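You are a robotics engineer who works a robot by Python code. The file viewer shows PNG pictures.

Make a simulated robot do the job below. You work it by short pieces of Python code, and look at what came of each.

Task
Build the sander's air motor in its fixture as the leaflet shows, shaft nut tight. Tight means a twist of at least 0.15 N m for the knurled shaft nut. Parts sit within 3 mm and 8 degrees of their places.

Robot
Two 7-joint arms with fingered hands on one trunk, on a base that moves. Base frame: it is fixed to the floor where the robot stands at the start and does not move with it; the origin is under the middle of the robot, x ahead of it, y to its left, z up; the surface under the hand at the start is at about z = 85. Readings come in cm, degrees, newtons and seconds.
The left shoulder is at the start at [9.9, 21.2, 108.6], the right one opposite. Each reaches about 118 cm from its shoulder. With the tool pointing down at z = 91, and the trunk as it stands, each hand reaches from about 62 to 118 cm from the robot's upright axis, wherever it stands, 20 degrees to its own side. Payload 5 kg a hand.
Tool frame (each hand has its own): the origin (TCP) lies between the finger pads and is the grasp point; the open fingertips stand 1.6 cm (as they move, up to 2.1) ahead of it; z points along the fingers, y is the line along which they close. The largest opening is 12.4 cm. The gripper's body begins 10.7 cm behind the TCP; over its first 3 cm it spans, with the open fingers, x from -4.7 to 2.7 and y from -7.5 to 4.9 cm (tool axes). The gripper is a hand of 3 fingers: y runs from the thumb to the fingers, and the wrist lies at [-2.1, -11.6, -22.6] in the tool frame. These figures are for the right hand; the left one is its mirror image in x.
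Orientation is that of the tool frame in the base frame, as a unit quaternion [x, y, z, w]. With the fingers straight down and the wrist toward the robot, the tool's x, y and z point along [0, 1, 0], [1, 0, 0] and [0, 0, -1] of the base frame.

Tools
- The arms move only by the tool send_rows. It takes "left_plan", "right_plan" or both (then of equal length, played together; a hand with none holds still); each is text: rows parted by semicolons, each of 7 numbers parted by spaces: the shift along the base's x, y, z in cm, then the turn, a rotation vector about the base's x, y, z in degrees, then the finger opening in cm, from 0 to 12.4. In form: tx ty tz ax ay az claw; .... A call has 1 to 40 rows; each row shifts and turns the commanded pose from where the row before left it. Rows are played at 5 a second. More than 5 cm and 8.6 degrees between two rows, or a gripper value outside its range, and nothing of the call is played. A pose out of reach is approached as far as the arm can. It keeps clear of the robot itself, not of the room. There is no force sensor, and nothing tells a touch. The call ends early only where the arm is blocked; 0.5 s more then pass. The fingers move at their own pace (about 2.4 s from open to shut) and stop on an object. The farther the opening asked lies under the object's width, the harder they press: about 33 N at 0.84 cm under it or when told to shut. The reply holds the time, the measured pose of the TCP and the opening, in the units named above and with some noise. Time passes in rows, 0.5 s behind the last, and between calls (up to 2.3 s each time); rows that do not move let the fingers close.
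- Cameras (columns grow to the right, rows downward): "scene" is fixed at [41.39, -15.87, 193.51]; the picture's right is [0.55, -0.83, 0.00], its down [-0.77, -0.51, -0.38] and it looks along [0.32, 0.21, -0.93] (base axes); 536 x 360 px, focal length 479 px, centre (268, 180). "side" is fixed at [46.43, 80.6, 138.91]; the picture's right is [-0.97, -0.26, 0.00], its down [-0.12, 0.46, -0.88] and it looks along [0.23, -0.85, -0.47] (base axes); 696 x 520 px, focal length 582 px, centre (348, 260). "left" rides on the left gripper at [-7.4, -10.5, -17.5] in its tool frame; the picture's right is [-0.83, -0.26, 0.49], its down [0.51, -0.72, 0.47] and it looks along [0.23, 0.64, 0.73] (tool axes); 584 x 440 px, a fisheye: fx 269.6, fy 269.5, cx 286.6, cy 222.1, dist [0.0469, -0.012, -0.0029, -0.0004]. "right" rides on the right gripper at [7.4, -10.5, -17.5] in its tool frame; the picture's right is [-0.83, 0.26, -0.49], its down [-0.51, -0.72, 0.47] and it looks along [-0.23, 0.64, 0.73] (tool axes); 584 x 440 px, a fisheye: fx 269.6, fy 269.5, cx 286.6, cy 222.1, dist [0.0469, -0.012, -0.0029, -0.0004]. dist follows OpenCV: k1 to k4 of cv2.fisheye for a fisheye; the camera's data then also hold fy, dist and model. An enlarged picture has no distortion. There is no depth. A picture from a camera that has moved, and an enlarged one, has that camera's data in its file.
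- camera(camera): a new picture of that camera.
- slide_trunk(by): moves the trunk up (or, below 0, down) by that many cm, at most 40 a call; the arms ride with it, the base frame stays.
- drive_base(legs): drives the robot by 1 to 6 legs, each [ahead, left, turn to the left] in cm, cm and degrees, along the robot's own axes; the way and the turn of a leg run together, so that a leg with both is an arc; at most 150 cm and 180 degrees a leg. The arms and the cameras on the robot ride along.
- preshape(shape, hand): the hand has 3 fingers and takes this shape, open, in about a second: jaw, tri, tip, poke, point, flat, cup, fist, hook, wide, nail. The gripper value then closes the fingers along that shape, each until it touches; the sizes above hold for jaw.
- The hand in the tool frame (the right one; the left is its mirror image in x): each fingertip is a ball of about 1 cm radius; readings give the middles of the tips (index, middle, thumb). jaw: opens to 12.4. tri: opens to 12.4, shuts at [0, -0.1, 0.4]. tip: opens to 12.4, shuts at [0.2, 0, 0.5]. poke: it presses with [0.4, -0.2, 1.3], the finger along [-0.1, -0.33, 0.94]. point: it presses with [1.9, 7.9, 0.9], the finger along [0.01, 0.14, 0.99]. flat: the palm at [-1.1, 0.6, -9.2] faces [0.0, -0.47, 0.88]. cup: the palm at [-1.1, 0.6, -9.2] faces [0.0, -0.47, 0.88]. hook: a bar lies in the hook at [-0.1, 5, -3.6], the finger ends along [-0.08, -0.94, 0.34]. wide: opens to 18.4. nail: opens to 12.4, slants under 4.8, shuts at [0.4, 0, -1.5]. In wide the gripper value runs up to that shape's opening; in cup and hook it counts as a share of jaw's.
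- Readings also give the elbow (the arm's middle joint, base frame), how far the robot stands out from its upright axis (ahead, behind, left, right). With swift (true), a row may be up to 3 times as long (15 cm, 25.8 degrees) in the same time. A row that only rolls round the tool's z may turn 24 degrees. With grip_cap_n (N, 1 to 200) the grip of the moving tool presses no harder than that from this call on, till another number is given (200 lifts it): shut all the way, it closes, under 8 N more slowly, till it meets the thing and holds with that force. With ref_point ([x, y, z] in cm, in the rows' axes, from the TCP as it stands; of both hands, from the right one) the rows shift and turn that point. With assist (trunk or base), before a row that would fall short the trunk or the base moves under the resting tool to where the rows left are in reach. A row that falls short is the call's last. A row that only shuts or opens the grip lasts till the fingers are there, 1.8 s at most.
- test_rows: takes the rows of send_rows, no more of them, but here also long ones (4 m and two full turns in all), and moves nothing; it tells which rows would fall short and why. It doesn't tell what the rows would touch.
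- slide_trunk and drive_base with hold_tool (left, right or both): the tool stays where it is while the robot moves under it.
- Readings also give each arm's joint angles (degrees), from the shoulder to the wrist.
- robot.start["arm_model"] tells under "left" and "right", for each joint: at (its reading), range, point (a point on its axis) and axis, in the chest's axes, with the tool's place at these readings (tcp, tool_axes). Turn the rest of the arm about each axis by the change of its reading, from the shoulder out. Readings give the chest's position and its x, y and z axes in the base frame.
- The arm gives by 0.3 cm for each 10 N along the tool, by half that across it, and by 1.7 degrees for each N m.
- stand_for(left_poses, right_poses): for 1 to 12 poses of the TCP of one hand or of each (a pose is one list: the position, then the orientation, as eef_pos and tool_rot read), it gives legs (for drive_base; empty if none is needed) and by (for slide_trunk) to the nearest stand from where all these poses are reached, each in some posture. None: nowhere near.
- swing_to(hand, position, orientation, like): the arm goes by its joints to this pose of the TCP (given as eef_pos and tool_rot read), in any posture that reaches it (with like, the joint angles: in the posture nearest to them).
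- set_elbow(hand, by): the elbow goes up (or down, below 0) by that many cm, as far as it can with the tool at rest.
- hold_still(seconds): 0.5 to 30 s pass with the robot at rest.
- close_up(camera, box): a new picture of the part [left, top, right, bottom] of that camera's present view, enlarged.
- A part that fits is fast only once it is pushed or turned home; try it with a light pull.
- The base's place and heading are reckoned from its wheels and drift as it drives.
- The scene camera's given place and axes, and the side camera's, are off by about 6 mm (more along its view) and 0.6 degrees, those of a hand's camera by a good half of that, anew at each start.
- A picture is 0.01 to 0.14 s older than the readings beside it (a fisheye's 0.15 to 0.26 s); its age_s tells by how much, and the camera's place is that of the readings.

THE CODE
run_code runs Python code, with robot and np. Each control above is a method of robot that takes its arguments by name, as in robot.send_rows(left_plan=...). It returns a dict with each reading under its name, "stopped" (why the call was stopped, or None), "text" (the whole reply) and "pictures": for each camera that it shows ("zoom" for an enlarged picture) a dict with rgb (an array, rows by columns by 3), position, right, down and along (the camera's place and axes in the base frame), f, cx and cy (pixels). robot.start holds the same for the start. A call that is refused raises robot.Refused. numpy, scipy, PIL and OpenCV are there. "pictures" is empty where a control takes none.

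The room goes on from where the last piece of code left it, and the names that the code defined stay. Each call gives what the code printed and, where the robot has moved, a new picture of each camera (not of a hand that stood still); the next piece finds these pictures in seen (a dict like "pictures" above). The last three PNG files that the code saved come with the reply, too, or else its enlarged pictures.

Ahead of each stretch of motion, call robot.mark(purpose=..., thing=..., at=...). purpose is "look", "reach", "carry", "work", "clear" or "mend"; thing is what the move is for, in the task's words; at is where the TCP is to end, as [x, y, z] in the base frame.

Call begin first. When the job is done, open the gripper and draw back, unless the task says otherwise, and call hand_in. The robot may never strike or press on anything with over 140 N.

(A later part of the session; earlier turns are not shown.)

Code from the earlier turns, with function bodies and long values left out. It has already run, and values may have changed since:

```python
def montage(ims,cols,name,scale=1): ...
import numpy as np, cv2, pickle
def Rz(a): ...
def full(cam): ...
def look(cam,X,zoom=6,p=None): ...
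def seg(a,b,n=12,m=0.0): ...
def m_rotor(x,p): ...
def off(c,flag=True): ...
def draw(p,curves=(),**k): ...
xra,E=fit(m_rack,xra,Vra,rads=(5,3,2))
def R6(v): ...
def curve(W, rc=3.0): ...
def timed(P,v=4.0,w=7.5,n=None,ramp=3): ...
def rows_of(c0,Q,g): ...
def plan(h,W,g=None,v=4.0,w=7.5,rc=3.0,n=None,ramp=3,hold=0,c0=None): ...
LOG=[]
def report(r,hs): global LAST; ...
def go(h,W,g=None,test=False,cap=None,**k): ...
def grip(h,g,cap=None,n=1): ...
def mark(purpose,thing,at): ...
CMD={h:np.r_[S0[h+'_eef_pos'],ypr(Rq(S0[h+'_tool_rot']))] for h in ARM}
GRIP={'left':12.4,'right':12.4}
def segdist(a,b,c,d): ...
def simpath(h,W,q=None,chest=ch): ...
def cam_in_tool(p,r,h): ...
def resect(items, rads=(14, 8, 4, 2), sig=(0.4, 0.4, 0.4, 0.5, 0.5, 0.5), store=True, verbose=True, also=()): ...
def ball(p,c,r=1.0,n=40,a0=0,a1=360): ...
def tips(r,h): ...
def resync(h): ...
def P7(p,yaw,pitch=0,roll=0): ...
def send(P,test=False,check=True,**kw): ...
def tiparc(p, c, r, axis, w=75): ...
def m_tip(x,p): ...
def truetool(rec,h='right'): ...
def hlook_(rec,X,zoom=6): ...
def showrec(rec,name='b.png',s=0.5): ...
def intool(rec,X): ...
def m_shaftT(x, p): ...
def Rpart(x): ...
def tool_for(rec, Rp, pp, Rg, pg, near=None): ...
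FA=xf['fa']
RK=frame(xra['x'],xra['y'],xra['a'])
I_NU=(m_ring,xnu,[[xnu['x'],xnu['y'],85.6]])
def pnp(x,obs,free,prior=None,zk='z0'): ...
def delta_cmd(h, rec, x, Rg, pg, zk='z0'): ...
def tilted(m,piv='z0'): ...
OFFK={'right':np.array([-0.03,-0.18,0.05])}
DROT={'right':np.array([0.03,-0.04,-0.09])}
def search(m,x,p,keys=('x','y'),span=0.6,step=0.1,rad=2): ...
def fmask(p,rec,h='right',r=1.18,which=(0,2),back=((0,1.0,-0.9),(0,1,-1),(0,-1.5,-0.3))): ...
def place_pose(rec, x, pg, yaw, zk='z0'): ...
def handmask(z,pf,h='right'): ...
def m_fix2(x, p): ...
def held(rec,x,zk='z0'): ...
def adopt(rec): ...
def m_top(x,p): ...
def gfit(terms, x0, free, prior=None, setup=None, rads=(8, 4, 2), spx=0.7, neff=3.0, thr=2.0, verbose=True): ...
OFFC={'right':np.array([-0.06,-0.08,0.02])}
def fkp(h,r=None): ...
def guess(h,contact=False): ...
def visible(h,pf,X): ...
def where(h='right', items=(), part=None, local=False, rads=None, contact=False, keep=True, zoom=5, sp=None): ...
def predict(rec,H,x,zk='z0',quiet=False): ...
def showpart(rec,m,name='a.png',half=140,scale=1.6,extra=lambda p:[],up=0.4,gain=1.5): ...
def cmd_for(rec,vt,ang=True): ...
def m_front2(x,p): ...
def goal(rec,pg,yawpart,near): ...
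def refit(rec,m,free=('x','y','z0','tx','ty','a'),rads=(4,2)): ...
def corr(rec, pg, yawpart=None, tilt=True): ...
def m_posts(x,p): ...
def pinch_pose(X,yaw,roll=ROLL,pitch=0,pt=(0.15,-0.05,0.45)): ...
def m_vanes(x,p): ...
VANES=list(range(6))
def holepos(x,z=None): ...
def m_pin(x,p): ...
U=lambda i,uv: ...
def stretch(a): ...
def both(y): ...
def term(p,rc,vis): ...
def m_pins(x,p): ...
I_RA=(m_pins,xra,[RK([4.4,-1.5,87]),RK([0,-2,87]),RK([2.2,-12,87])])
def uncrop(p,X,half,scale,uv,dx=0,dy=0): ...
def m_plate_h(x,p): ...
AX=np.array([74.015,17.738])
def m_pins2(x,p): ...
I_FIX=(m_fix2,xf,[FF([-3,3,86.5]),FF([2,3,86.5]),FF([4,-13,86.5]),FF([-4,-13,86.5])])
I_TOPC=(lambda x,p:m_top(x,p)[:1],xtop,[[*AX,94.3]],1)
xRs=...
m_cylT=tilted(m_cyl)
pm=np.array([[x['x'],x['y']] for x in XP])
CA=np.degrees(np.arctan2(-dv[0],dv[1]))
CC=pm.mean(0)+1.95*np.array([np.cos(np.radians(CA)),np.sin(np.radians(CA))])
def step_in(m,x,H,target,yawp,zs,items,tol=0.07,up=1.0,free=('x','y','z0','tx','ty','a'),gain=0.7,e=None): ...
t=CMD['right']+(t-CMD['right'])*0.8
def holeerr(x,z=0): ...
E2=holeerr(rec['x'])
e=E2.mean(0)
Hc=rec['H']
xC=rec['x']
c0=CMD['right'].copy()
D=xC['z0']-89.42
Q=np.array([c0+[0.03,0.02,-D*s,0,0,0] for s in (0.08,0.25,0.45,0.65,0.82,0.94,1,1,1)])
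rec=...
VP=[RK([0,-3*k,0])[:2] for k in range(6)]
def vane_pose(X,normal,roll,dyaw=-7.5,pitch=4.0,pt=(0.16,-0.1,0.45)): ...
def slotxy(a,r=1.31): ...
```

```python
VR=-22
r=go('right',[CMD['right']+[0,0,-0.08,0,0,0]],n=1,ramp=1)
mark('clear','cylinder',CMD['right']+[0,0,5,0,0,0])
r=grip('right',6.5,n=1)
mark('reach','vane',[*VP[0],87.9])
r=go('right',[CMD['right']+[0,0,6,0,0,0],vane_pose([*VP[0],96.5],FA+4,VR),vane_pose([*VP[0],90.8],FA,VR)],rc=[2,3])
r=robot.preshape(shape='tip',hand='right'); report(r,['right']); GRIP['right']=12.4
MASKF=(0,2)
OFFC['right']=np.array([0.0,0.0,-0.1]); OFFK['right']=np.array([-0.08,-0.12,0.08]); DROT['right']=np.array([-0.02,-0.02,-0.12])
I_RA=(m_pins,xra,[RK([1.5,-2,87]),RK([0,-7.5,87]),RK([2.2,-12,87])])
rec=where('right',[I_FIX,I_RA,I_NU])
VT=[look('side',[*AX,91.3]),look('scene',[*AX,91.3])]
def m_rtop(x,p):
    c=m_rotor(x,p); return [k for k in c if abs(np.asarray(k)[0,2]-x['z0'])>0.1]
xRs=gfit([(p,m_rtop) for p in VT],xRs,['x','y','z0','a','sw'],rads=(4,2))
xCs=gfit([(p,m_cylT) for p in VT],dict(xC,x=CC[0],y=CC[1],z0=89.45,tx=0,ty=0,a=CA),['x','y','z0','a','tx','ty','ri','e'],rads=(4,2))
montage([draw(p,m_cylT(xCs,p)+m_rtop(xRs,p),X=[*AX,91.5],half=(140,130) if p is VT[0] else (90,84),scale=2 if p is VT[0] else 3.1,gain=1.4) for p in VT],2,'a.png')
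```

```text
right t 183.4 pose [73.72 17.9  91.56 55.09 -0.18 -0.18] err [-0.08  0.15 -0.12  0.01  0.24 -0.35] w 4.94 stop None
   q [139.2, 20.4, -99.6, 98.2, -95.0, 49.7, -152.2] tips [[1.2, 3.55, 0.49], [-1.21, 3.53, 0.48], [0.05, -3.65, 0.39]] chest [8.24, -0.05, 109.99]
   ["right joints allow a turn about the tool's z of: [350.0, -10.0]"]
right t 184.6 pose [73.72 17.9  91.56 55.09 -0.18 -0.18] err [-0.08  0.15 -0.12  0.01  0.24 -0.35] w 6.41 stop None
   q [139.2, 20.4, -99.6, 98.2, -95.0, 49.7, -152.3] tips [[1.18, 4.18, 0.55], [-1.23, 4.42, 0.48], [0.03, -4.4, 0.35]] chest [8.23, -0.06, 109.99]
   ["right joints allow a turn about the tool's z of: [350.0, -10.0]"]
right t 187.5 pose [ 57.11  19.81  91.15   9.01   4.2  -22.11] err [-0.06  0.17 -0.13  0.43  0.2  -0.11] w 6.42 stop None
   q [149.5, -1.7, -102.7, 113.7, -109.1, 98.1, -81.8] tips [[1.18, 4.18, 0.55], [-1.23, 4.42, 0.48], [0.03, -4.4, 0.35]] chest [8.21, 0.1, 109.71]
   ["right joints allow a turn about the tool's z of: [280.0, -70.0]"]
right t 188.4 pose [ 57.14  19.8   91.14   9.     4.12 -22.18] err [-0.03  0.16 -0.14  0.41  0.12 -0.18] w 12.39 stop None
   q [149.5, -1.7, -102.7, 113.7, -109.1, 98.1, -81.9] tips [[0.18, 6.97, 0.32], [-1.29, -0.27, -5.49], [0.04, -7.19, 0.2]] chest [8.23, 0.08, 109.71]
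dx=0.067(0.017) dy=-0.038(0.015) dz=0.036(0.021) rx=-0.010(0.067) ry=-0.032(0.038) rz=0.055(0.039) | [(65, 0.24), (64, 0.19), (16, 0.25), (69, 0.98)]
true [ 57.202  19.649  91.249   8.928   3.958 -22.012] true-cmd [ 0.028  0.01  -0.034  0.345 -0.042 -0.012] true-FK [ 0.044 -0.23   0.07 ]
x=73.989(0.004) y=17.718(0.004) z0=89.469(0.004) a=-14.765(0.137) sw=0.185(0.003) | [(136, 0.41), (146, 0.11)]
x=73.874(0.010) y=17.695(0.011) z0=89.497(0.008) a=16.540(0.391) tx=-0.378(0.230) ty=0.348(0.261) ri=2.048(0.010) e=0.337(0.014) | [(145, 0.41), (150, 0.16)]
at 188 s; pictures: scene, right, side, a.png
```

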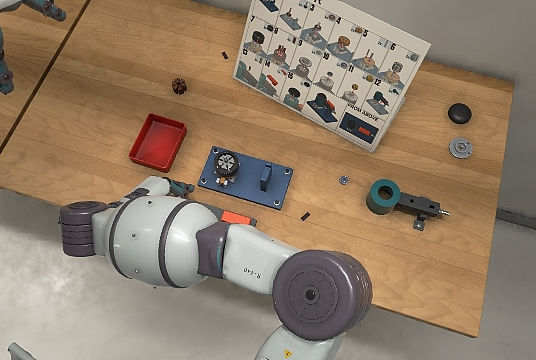

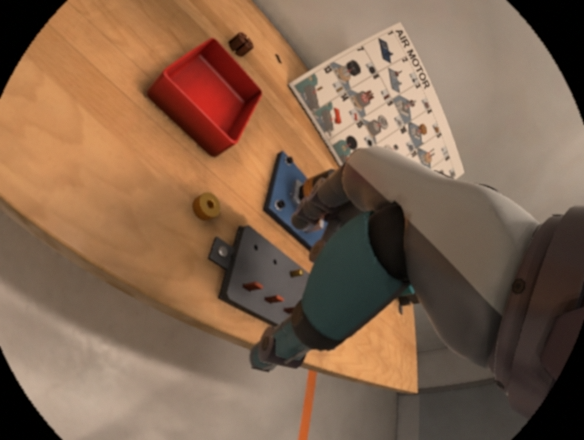

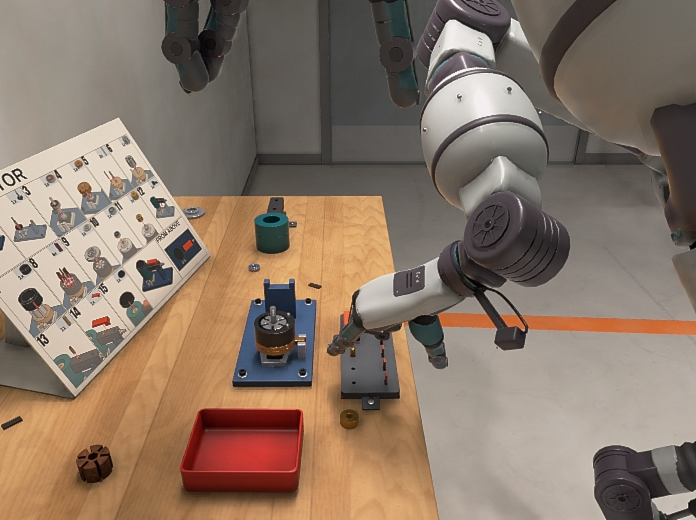

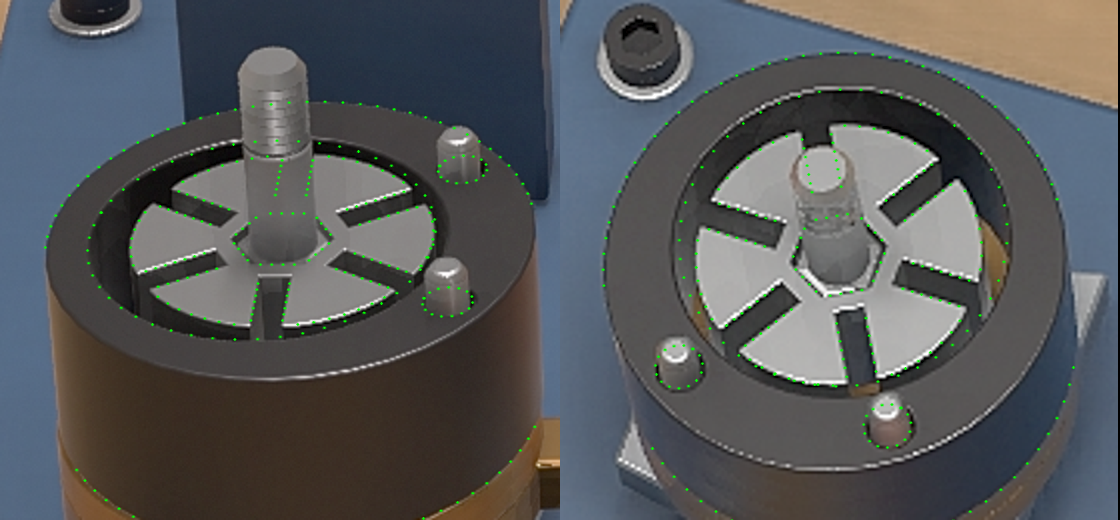

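```python
import os,glob
os.chdir('/workdir/runs/start0') if os.path.exists('/workdir/runs/start0') else None
print(os.getcwd())
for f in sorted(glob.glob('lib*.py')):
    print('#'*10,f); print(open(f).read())
```

```text
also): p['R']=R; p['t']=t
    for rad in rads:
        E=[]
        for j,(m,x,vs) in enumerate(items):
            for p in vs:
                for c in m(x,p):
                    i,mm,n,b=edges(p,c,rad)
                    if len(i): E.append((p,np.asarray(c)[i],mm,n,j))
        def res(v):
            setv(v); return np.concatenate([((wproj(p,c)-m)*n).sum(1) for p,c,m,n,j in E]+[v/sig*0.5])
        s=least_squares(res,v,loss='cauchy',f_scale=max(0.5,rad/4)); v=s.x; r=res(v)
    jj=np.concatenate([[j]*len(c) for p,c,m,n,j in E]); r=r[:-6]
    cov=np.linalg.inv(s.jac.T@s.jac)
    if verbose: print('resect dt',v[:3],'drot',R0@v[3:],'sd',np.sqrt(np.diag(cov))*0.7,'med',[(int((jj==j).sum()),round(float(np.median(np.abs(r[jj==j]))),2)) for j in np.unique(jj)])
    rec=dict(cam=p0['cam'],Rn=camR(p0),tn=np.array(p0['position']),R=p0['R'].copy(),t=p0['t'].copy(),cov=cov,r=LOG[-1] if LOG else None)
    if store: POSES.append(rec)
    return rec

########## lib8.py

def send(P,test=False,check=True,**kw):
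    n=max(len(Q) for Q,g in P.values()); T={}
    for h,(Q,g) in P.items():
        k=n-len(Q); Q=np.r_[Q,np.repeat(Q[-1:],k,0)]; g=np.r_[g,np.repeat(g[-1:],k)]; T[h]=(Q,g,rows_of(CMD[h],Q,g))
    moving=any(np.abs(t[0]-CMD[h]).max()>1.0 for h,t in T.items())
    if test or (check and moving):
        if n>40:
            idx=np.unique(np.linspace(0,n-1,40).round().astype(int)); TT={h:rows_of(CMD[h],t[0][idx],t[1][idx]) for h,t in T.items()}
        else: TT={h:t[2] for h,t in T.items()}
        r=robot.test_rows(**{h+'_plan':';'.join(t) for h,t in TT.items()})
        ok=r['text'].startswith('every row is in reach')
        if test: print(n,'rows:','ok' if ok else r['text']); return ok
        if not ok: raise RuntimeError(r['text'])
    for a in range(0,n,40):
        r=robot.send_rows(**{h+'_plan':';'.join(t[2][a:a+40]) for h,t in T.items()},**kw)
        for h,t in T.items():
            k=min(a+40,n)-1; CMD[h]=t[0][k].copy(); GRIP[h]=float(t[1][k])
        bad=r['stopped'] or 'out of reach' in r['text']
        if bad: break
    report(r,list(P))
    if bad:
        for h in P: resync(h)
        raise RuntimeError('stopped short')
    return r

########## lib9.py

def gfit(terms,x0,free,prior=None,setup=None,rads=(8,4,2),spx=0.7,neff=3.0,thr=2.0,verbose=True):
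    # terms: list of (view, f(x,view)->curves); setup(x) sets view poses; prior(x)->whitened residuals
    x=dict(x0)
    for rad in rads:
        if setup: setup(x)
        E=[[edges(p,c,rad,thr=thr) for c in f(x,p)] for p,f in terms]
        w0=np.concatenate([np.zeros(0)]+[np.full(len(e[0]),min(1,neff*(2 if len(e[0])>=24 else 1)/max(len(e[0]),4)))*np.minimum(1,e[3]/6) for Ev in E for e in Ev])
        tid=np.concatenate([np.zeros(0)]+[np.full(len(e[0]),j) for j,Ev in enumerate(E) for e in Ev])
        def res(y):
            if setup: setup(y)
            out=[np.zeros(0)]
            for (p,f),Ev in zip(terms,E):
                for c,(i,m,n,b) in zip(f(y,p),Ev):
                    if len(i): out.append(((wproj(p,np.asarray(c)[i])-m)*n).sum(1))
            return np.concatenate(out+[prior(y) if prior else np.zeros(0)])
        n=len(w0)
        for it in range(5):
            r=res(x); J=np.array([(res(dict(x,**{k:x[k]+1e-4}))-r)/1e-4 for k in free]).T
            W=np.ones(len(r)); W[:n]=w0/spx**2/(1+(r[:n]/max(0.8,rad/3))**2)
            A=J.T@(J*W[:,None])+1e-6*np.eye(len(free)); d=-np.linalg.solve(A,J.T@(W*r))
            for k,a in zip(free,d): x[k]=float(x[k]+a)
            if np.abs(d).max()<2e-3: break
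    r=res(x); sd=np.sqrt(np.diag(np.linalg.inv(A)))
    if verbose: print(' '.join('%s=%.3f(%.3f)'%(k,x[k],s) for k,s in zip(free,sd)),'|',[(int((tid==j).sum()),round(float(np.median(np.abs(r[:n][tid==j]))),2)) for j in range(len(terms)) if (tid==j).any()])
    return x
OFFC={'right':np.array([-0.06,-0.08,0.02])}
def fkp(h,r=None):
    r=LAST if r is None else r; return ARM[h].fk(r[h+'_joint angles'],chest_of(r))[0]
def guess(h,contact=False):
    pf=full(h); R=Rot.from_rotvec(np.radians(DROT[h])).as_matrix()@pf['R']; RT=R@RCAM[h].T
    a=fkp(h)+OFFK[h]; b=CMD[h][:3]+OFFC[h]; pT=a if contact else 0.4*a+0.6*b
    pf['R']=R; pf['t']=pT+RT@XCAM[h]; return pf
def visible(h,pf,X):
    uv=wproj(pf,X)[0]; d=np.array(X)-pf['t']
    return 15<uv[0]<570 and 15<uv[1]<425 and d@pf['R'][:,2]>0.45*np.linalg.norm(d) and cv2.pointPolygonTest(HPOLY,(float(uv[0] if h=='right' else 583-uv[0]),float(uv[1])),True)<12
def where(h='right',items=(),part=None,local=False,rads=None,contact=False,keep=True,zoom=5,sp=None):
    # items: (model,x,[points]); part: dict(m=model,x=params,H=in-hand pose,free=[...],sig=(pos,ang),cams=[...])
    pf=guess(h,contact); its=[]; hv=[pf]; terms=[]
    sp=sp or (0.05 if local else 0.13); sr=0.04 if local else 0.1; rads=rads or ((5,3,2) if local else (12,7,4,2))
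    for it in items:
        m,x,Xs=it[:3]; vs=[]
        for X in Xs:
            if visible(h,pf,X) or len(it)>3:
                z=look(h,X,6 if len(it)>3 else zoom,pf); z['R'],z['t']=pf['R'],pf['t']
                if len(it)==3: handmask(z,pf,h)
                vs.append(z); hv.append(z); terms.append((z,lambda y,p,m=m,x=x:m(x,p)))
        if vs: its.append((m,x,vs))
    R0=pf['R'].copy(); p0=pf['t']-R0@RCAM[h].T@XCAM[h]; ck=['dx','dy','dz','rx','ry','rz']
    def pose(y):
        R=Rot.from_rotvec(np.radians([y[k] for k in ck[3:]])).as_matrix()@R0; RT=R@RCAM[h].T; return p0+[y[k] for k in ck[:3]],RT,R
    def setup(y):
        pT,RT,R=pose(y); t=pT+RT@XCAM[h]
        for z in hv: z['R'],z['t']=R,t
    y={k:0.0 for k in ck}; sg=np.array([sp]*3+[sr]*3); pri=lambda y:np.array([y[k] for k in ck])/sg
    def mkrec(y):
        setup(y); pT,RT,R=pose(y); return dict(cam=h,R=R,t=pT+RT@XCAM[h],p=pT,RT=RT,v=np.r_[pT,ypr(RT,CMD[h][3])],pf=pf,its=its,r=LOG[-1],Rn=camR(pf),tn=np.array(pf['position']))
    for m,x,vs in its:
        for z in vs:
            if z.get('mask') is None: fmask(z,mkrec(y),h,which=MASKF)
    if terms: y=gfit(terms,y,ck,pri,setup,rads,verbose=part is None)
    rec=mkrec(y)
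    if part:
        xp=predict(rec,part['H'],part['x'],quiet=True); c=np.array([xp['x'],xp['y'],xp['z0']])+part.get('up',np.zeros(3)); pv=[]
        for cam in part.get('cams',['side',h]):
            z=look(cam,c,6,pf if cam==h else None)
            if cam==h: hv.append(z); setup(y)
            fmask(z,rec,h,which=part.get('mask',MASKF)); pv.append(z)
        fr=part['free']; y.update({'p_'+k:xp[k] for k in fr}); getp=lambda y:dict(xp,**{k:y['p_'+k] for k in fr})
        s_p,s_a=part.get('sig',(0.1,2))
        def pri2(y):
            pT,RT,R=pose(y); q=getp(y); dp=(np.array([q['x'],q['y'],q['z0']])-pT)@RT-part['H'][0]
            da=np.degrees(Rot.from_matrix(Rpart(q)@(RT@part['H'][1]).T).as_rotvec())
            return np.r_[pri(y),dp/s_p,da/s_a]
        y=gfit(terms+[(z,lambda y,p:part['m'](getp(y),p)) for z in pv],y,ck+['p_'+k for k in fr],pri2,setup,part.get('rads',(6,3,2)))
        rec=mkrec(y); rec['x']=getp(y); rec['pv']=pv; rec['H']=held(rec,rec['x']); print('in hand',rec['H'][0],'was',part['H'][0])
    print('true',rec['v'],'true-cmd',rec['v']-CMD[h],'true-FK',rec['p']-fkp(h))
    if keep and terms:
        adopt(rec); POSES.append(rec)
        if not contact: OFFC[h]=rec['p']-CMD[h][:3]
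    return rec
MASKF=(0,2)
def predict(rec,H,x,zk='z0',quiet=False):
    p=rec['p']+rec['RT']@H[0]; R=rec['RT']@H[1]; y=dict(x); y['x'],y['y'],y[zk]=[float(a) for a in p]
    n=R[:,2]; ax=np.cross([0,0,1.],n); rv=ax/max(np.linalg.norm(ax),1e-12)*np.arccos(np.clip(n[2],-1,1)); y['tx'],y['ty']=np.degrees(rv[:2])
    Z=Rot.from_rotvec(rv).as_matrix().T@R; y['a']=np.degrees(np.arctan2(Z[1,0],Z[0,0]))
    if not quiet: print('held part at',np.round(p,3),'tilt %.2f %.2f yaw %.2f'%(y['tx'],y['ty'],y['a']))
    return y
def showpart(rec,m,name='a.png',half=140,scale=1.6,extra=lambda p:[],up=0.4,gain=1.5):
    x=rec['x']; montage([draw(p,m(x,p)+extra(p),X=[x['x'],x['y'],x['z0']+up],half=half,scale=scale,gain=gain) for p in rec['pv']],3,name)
at 188 s; pictures: none, as the robot has not moved
```

```python
import inspect,dis
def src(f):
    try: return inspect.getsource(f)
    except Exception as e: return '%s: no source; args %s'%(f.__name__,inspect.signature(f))
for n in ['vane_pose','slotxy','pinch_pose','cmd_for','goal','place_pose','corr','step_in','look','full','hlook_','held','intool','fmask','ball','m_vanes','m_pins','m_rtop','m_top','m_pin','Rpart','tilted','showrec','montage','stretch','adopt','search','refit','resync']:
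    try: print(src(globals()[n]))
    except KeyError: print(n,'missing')
print(CMD,GRIP,OFFC,OFFK,DROT)
print(VP,VANES)
print(LAST['text'])
```

```text
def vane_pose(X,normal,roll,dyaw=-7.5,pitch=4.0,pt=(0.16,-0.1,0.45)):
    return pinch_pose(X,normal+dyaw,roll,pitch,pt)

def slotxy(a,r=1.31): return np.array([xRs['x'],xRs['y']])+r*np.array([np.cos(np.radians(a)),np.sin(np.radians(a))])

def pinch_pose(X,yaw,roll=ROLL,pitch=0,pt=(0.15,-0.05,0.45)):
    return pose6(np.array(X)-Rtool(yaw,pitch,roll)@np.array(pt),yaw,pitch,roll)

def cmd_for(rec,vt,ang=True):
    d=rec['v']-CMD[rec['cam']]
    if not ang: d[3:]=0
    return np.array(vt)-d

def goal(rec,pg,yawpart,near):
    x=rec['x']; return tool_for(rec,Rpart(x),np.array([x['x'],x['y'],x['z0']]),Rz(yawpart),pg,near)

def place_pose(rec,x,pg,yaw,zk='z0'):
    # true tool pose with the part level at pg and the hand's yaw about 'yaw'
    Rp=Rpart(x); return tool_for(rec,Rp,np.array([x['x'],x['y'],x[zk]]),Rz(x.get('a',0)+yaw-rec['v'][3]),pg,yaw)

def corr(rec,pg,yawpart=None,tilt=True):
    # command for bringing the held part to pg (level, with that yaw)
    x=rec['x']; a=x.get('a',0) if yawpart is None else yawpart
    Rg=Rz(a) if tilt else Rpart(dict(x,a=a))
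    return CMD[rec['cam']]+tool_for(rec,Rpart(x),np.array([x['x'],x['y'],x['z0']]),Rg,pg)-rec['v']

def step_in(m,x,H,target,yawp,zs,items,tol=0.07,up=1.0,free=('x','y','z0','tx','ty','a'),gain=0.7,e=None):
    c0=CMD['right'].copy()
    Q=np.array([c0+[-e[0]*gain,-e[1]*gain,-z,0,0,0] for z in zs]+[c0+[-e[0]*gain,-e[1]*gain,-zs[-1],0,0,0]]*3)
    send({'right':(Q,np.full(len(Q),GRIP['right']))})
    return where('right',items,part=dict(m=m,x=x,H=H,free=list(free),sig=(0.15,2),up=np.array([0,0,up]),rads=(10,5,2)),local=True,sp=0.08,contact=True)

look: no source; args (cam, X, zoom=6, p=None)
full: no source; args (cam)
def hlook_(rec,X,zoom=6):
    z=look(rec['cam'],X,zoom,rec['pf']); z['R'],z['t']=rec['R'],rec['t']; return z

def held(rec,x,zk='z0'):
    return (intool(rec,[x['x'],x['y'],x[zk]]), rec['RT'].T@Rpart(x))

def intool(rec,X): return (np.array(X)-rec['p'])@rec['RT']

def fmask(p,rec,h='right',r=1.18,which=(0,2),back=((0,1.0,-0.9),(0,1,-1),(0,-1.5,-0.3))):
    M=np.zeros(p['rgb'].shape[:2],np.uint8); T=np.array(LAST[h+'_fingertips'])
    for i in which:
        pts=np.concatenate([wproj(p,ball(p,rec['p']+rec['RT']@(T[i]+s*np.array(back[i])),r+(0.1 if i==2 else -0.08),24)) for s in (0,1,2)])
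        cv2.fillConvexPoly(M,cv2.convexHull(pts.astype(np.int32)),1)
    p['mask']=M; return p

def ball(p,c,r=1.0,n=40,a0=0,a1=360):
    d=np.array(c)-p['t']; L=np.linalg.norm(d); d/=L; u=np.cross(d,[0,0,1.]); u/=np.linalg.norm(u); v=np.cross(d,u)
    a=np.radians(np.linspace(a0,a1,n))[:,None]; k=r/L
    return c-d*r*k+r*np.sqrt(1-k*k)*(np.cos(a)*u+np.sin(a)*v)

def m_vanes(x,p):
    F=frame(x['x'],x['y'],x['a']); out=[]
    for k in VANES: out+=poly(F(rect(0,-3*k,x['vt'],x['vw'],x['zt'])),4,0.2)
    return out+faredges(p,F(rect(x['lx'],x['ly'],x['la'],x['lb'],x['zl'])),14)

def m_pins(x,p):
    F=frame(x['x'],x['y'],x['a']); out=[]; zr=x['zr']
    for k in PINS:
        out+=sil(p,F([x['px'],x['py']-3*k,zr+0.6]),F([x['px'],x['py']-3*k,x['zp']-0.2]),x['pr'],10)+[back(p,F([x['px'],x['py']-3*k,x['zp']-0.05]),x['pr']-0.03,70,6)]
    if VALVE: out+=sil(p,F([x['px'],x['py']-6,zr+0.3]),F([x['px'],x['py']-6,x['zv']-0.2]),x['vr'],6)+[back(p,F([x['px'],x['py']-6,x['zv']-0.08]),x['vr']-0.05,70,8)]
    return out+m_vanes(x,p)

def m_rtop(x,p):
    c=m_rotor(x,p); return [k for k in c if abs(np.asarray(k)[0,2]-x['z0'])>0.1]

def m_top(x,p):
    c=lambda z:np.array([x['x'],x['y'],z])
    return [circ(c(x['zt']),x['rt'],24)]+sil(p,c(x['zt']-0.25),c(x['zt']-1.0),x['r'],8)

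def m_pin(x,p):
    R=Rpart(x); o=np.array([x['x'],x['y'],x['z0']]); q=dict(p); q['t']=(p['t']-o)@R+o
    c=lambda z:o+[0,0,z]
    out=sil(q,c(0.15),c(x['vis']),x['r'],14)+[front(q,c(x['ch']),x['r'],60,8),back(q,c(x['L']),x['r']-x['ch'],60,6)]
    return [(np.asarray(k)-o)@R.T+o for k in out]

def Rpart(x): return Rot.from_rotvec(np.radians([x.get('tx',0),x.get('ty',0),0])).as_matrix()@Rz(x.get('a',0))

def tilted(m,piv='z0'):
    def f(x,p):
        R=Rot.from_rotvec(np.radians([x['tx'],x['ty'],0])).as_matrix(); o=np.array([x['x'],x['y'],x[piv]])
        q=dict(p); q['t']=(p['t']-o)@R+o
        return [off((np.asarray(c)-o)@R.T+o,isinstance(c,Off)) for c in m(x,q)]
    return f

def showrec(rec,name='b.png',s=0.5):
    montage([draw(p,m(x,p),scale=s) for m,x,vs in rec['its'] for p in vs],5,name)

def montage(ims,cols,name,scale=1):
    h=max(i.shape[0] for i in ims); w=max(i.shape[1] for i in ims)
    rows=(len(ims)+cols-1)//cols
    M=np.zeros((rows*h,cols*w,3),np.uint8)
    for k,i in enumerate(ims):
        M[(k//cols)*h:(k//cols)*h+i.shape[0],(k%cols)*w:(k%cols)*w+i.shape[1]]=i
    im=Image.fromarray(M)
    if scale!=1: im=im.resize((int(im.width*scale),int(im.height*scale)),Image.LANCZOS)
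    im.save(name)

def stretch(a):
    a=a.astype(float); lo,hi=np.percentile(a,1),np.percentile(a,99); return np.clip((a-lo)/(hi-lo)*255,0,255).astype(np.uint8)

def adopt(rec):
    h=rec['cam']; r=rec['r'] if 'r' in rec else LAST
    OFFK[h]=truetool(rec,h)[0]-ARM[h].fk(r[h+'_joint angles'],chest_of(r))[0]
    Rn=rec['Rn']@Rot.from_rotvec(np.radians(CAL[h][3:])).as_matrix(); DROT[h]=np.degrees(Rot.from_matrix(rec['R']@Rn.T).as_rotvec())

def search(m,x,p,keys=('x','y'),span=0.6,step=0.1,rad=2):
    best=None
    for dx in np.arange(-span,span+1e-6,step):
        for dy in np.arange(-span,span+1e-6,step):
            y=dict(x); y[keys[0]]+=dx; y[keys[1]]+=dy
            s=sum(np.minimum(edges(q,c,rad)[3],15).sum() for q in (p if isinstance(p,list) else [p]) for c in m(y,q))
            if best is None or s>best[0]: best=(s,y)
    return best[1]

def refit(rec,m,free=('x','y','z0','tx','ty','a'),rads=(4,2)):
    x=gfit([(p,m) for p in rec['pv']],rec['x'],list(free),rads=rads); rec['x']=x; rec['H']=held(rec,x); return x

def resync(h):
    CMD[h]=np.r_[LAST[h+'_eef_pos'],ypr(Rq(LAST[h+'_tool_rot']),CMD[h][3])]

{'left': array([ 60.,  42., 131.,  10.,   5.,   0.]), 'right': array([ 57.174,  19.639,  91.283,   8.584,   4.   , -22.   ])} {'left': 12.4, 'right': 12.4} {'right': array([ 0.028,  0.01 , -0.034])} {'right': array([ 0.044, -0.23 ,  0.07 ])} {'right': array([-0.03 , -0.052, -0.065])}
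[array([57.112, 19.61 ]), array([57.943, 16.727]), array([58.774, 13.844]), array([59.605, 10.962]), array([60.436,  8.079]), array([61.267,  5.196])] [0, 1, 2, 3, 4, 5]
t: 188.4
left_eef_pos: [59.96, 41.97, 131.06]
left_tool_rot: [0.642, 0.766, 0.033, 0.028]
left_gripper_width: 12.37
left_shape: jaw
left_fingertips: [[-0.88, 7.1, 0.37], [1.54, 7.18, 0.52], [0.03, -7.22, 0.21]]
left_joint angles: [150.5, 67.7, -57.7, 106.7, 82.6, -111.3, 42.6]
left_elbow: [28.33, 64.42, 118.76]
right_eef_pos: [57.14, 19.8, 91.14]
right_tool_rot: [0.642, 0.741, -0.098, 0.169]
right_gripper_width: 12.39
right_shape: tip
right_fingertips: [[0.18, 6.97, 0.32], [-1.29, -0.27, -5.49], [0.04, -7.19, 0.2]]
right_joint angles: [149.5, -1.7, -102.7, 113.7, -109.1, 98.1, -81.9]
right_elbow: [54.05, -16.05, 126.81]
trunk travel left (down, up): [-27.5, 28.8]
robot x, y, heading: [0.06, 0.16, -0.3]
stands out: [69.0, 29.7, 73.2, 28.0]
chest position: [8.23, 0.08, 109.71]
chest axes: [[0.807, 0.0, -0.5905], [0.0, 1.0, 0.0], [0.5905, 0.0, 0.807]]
at 188 s; pictures: none, as the robot has not moved
```

```python
pa=look('side',[74,17.7,91.5],6); pb=look('scene',[74,17.7,91.5],6); pc=look('side',[*VP[1],87],6); pd=look('right',[*VP[0],87.3],5)
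ps=full('side'); pr=full('right')
montage([pa['rgb'],pb['rgb'],pc['rgb'],pd['rgb'],ps['rgb'],pr['rgb']],3,'a.png')
print([p['rgb'].shape for p in (pa,pb,pc,pd)])
print(xRs,xCs,xra,sep='\n')
```

```text
[(520, 696, 3), (360, 536, 3), (520, 696, 3), (584, 584, 3)]
{'x': 73.98933109257186, 'y': 17.718473863793044, 'a': -14.764926041332895, 'z0': 89.46866418104067, 'h': np.float64(2.353231388896679), 'r': np.float64(1.7827914080929192), 's0': 0.8, 'sw': 0.18495003284799388, 'hx': np.float64(0.5325745841126226), 'ha': 0, 'tx': -0.2834487114847341, 'ty': -0.03303999791284095}
{'x': 73.87388211881367, 'y': 17.69540623589521, 'a': 16.54026488821412, 'z0': 89.49658179155867, 'h': np.float64(2.3591826223171832), 'r': np.float64(2.8847304413764103), 'ri': 2.0479700821832614, 'e': 0.33688577871540526, 'hr': np.float64(2.3813764160119093), 'ha': np.float64(35.03943025472935), 'hh': np.float64(0.2929488585666742), 'tx': -0.37772540604242577, 'ty': 0.3482468376941717}
{'x': np.float64(57.1115549641705), 'y': np.float64(19.60951449311811), 'a': np.float64(16.081503186429142), 'zr': np.float64(86.34416600241173), 'px': np.float64(4.404613167385673), 'py': np.float64(0.004147639004690494), 'pr': np.float64(0.24913342681222378), 'phr': np.float64(0.3484062518352859), 'zp': np.float64(88.8511965444801), 'vr': np.float64(0.37362526351352127), 'zv': np.float64(87.61565553639332), 'vt': np.float64(0.14523904810223004), 'vw': np.float64(0.4819374632417157), 'zt': np.float64(87.67711781814937), 'lx': np.float64(4.393237338837434), 'ly': np.float64(-12.499649355206898), 'la': np.float64(1.2225030729568147), 'lb': np.float64(3.2704212616115984), 'zl': np.float64(87.47562739371762)}
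at 188 s; pictures: none, as the robot has not moved
```

View /workdir/runs/start0/a.png

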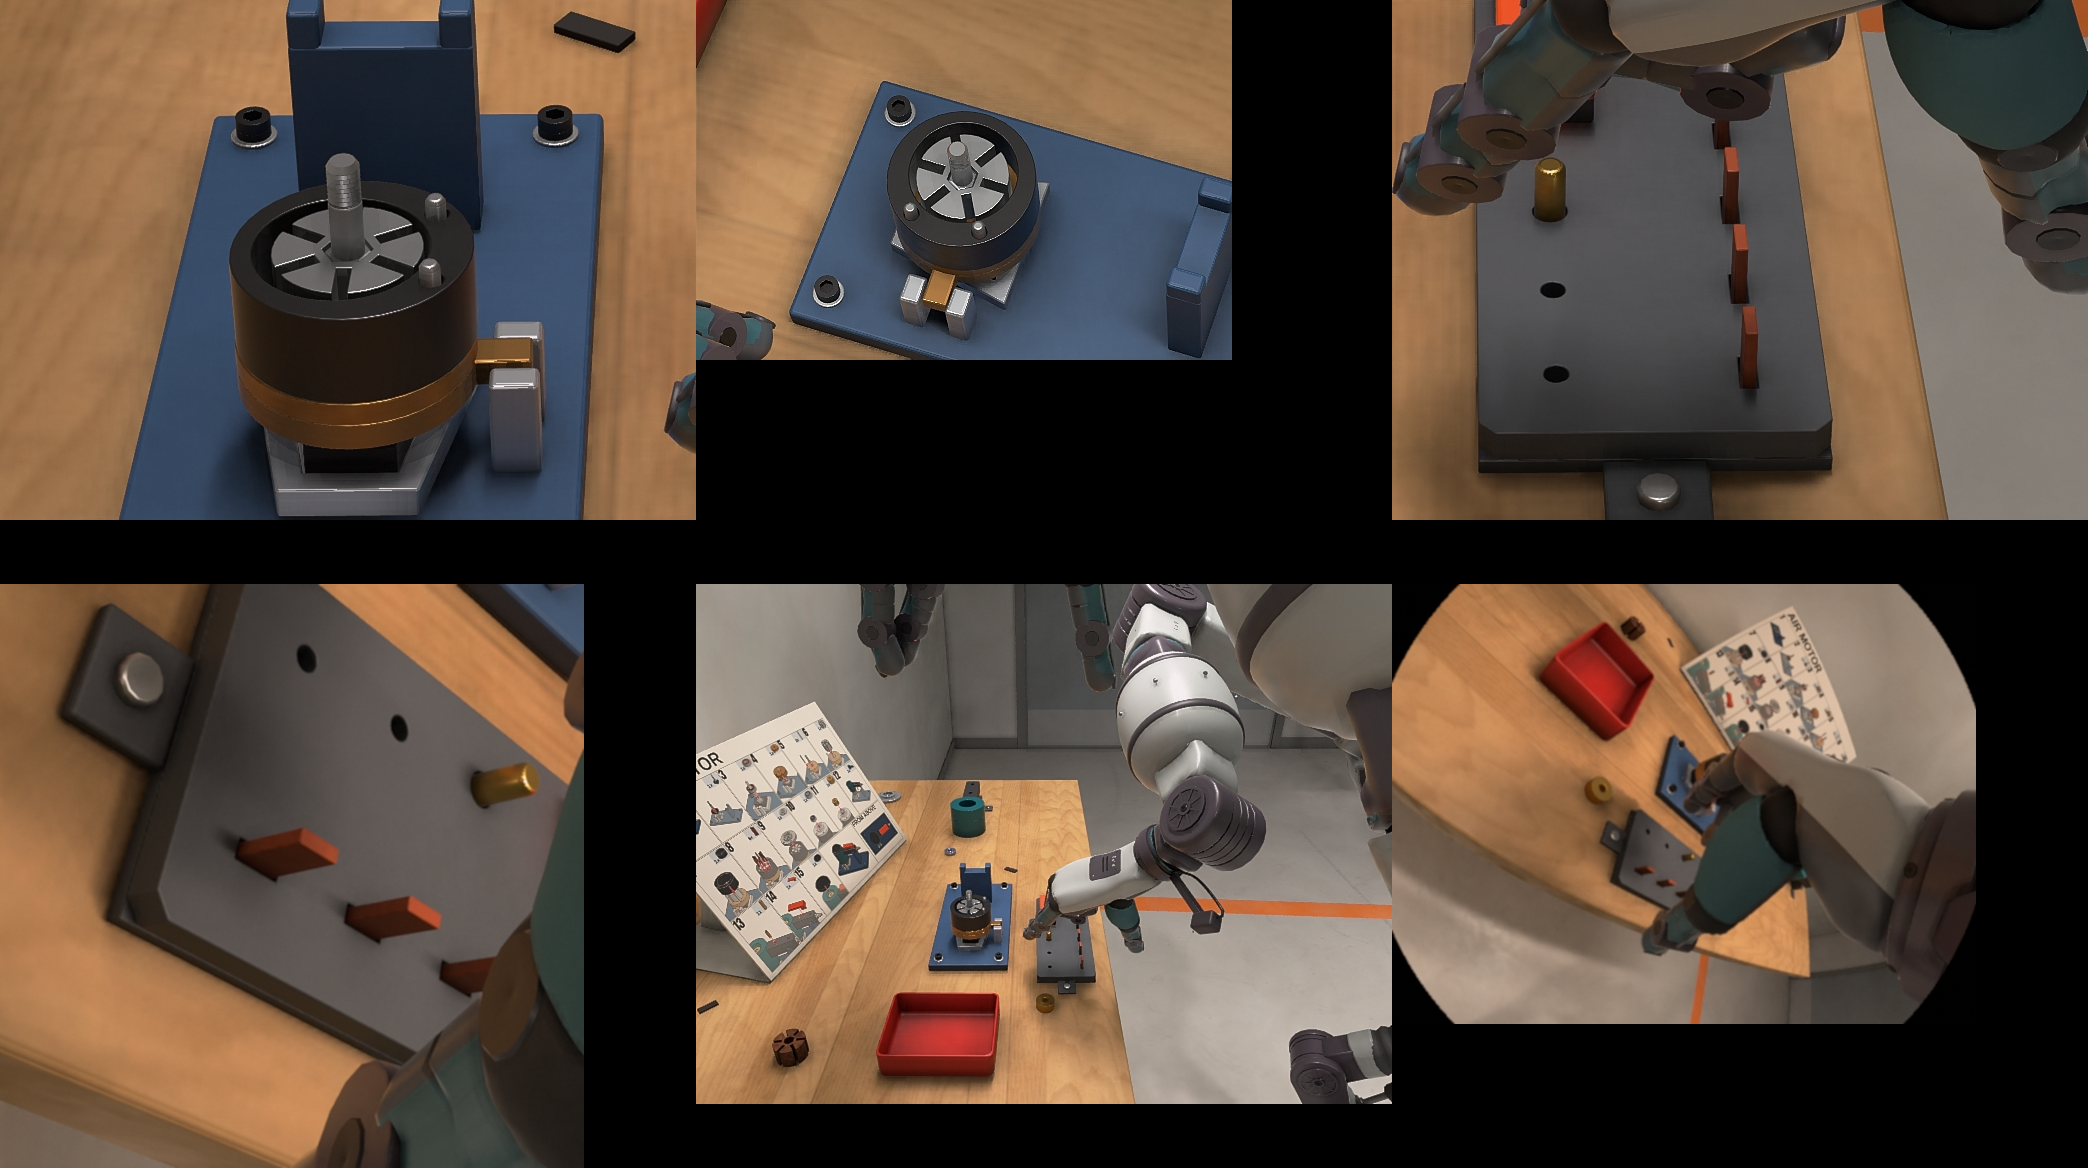

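```python
def box_edges(p,o,R,a,b,z0,z1,n=10,m=0.12,inner=True):
    # box with half sizes a (x), b (y), from z0 to z1, frame (o,R)
    c=(p['t']-o)@R; lo=np.array([-a,-b,z0]); hi=np.array([a,b,z1]); out=[]
    vis=lambda ax,s:(c[ax]>hi[ax]) if s else (c[ax]<lo[ax])
    for ax in range(3):
        u,w=[k for k in range(3) if k!=ax]
        for su in (0,1):
            for sw in (0,1):
                A=np.zeros(3);A[u]=hi[u] if su else lo[u];A[w]=hi[w] if sw else lo[w];B=A.copy();A[ax]=lo[ax];B[ax]=hi[ax]
                k=int(vis(u,su))+int(vis(w,sw)); L=hi[ax]-lo[ax]
                out.append(off(seg(o+R@A,o+R@B,int(np.clip(L*8,3,16)),0.25 if L<0.5 else 0.08),not(k==1 or (k==2 and inner))))
    return out
def m_vane(x,p): return box_edges(p,np.array([x['x'],x['y'],x['z0']]),Rpart(x),x['vt'],x['vw'],x.get('lo',0),x['L'],inner=x.get('inner',False))
XV0=dict(x=VP[0][0],y=VP[0][1],z0=85.35,tx=0,ty=0,a=FA,vt=0.145,vw=0.482,L=2.33)
TS=np.array([[0.36,0.88,0.55],[-0.03,-1.22,0.34]])
v=vane_pose([*VP[0],87.47],FA,VR); T=v[:3]+TS@R6(v).T
print(v,'\n',(T-np.r_[VP[0],0])@Rz(FA))
for l in LOG[-70:]:
    if l.get('right_shape')=='tip': print(l['t'],l['right_gripper_width'],l['right_fingertips'][0],l['right_fingertips'][2])
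print([type(i) for i in I_RA], I_RA[0].__name__, I_RA[2], I_NU[2], I_FIX[2])
```

```text
[ 57.174  19.639  87.953   8.584   4.    -22.   ] 
 [[ 1.     0.018 87.371]
 [-1.137  0.014 87.565]]
102.9 11.82 [-0.03, 6.99, 0.29] [0.0, -7.19, 0.16]
106.6 1.59 [0.2, 1.7, 0.54] [-0.07, -1.81, 0.34]
108.3 0.0 [0.36, 0.91, 0.52] [-0.02, -1.21, 0.38]
110.2 0.0 [0.36, 0.91, 0.52] [-0.02, -1.21, 0.38]
113.1 0.0 [0.36, 0.91, 0.52] [-0.02, -1.21, 0.38]
113.6 0.0 [0.36, 0.91, 0.52] [-0.02, -1.21, 0.38]
114.7 0.0 [0.36, 0.91, 0.52] [-0.02, -1.21, 0.38]
116.4 0.0 [0.42, 0.94, 0.57] [0.09, -1.2, 0.3]
117.1 0.0 [0.42, 0.94, 0.57] [0.09, -1.2, 0.3]
118.8 1.65 [0.17, 1.83, 0.61] [-0.02, -1.85, 0.29]
122.7 1.65 [0.17, 1.83, 0.61] [-0.02, -1.85, 0.29]
124.2 0.12 [0.36, 0.85, 0.59] [-0.03, -1.23, 0.3]
127.4 0.11 [0.36, 0.85, 0.59] [-0.03, -1.23, 0.3]
128.7 0.11 [0.36, 0.85, 0.59] [-0.03, -1.23, 0.3]
130.6 0.11 [0.36, 0.85, 0.59] [-0.03, -1.23, 0.3]
131.3 0.13 [0.35, 0.78, 0.55] [-0.03, -1.23, 0.3]
132.7 1.24 [0.12, 1.7, 0.6] [0.0, -1.8, 0.44]
137.2 1.23 [0.12, 1.7, 0.6] [0.0, -1.8, 0.44]
188.4 12.39 [0.18, 6.97, 0.32] [0.04, -7.19, 0.2]
[<class 'function'>, <class 'dict'>, <class 'list'>] m_pins [array([59.107, 18.103, 87.   ]), array([59.189, 12.403, 87.   ]), array([62.55 ,  8.689, 87.   ])] [[np.float64(60.277960780438846), np.float64(27.166555456903115), 85.6]] [array([70.202, 20.066, 86.5  ]), array([75.006, 21.451, 86.5  ]), array([81.361,  6.631, 86.5  ]), array([73.674,  4.415, 86.5  ])]
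at 188 s; pictures: none, as the robot has not moved
```

```python
vt=vane_pose([*VP[0],87.65],FA,VR); c=cmd_for(rec,vt); c[3]=vt[3]-0.33
mark('reach','vane',vane_pose([*VP[0],87.5],FA,VR))
c0=CMD['right'].copy(); s=np.array([0.02,0.05,0.1,0.17,0.26,0.36,0.48,0.6,0.72,0.83,0.92,0.98,1,1,1,1])
Q=c0+(c-c0)*s[:,None]
send({'right':(Q,np.full(len(Q),1.3))},grip_cap_n=4)
rec=where('right',[I_RA,I_NU,I_FIX],local=True,sp=0.08,rads=(8,4,2))
T=np.array(LAST['right_fingertips'])[[0,2]]@rec['RT'].T+rec['p']; print((T-np.r_[VP[0],0])@Rz(FA))
pa=look('side',[*VP[0],87.3],6); pb=hlook_(rec,[*VP[0],87.3])
montage([draw(p,m_vane(XV0,p)+[ball(p,t,1.0) for t in T],X=[*VP[0],87.3],half=170,scale=2,gain=1.4) for p in (pa,pb)],2,'a.png')
```

```text
right t 193.9 pose [ 57.21  19.74  87.97   8.54   3.96 -22.05] err [ 0.06  0.11 -0.2   0.29 -0.08 -0.07] w 1.08 stop None
   q [142.7, -1.6, -101.4, 113.7, -114.4, 102.7, -81.8] tips [[0.3, 1.5, 0.62], [-1.23, -0.37, -5.69], [0.02, -1.73, 0.44]] chest [8.33, -0.07, 109.59]
   ["right joints allow a turn about the tool's z of: [280.0, -80.0]"]
dx=-0.029(0.026) dy=0.088(0.010) dz=-0.076(0.022) rx=-0.001(0.038) ry=0.021(0.034) rz=0.014(0.029) | [(71, 0.62), (62, 0.19), (63, 0.23)]
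true [ 57.153  19.672  88.033   8.495   3.962 -22.004] true-cmd [ 0.007  0.043 -0.134  0.242 -0.08  -0.016] true-FK [ 0.004 -0.059  0.029]
[[ 1.594 -0.11  87.451]
 [-1.644  0.128 87.499]]
at 194 s; pictures: scene, right, side, a.png
```

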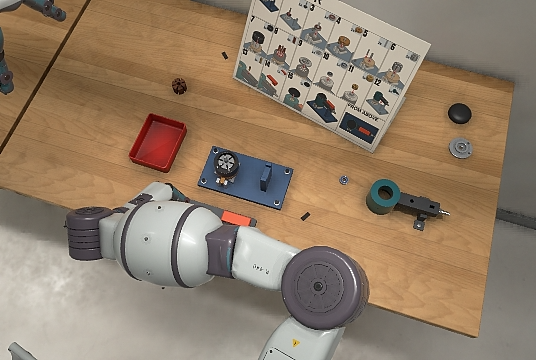

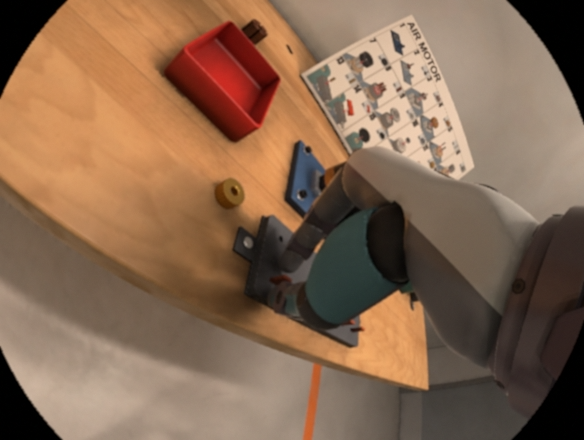

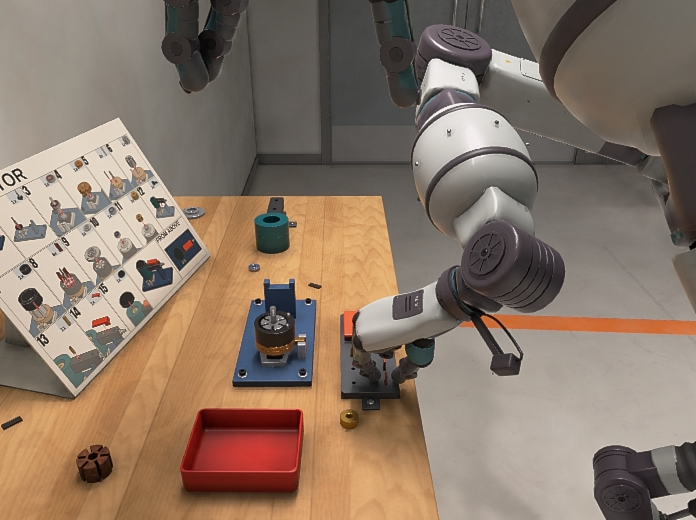

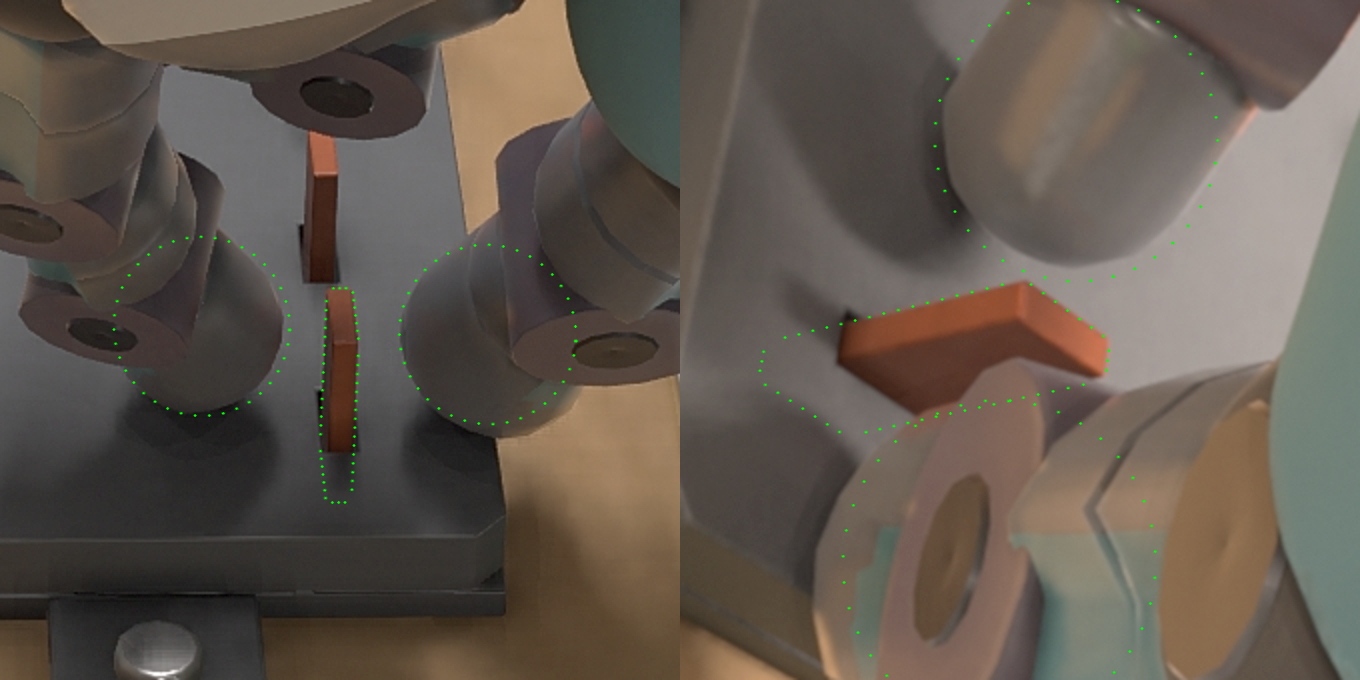

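```python
c=CMD['right']+[0.03,-0.02,-0.06,0,0,0]
send({'right':(np.array([c]*6),np.zeros(6))},grip_cap_n=4)
rec=where('right',[I_RA,I_NU,I_FIX],local=True,sp=0.08,rads=(8,4,2),contact=True)
T=np.array(LAST['right_fingertips'])[[0,2]]@rec['RT'].T+rec['p']; print((T-np.r_[VP[0],0])@Rz(FA))
pa=look('side',[*VP[0],87.3],6); pb=hlook_(rec,[*VP[0],87.3])
montage([draw(p,m_vane(XV0,p)+[ball(p,t,1.0) for t in T],X=[*VP[0],87.3],half=170,scale=2,gain=1.4) for p in (pa,pb)],2,'a.png')
```

```text
right t 195.8 pose [ 57.08  19.79  87.92   8.53   3.89 -21.97] err [-0.1   0.18 -0.19  0.27 -0.15  0.02] w 0.07 stop None
   q [142.7, -1.6, -101.4, 113.7, -114.4, 102.6, -81.8] tips [[0.4, 0.69, 0.49], [-1.24, -0.37, -6.56], [0.04, -1.39, 0.37]] chest [8.3, -0.07, 109.59]
   ["right joints allow a turn about the tool's z of: [280.0, -80.0]"]
dx=-0.032(0.026) dy=-0.049(0.010) dz=-0.039(0.021) rx=0.010(0.038) ry=0.020(0.034) rz=-0.025(0.029) | [(70, 0.57), (61, 0.22), (60, 0.33)]
true [ 57.084  19.662  87.991   8.53    3.803 -22.02 ] true-cmd [-0.092  0.053 -0.115  0.277 -0.239 -0.032] true-FK [-0.029 -0.108 -0.01 ]
[[ 0.735  0.148 87.434]
 [-1.376  0.137 87.542]]
at 196 s; pictures: scene, right, side, a.png
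```

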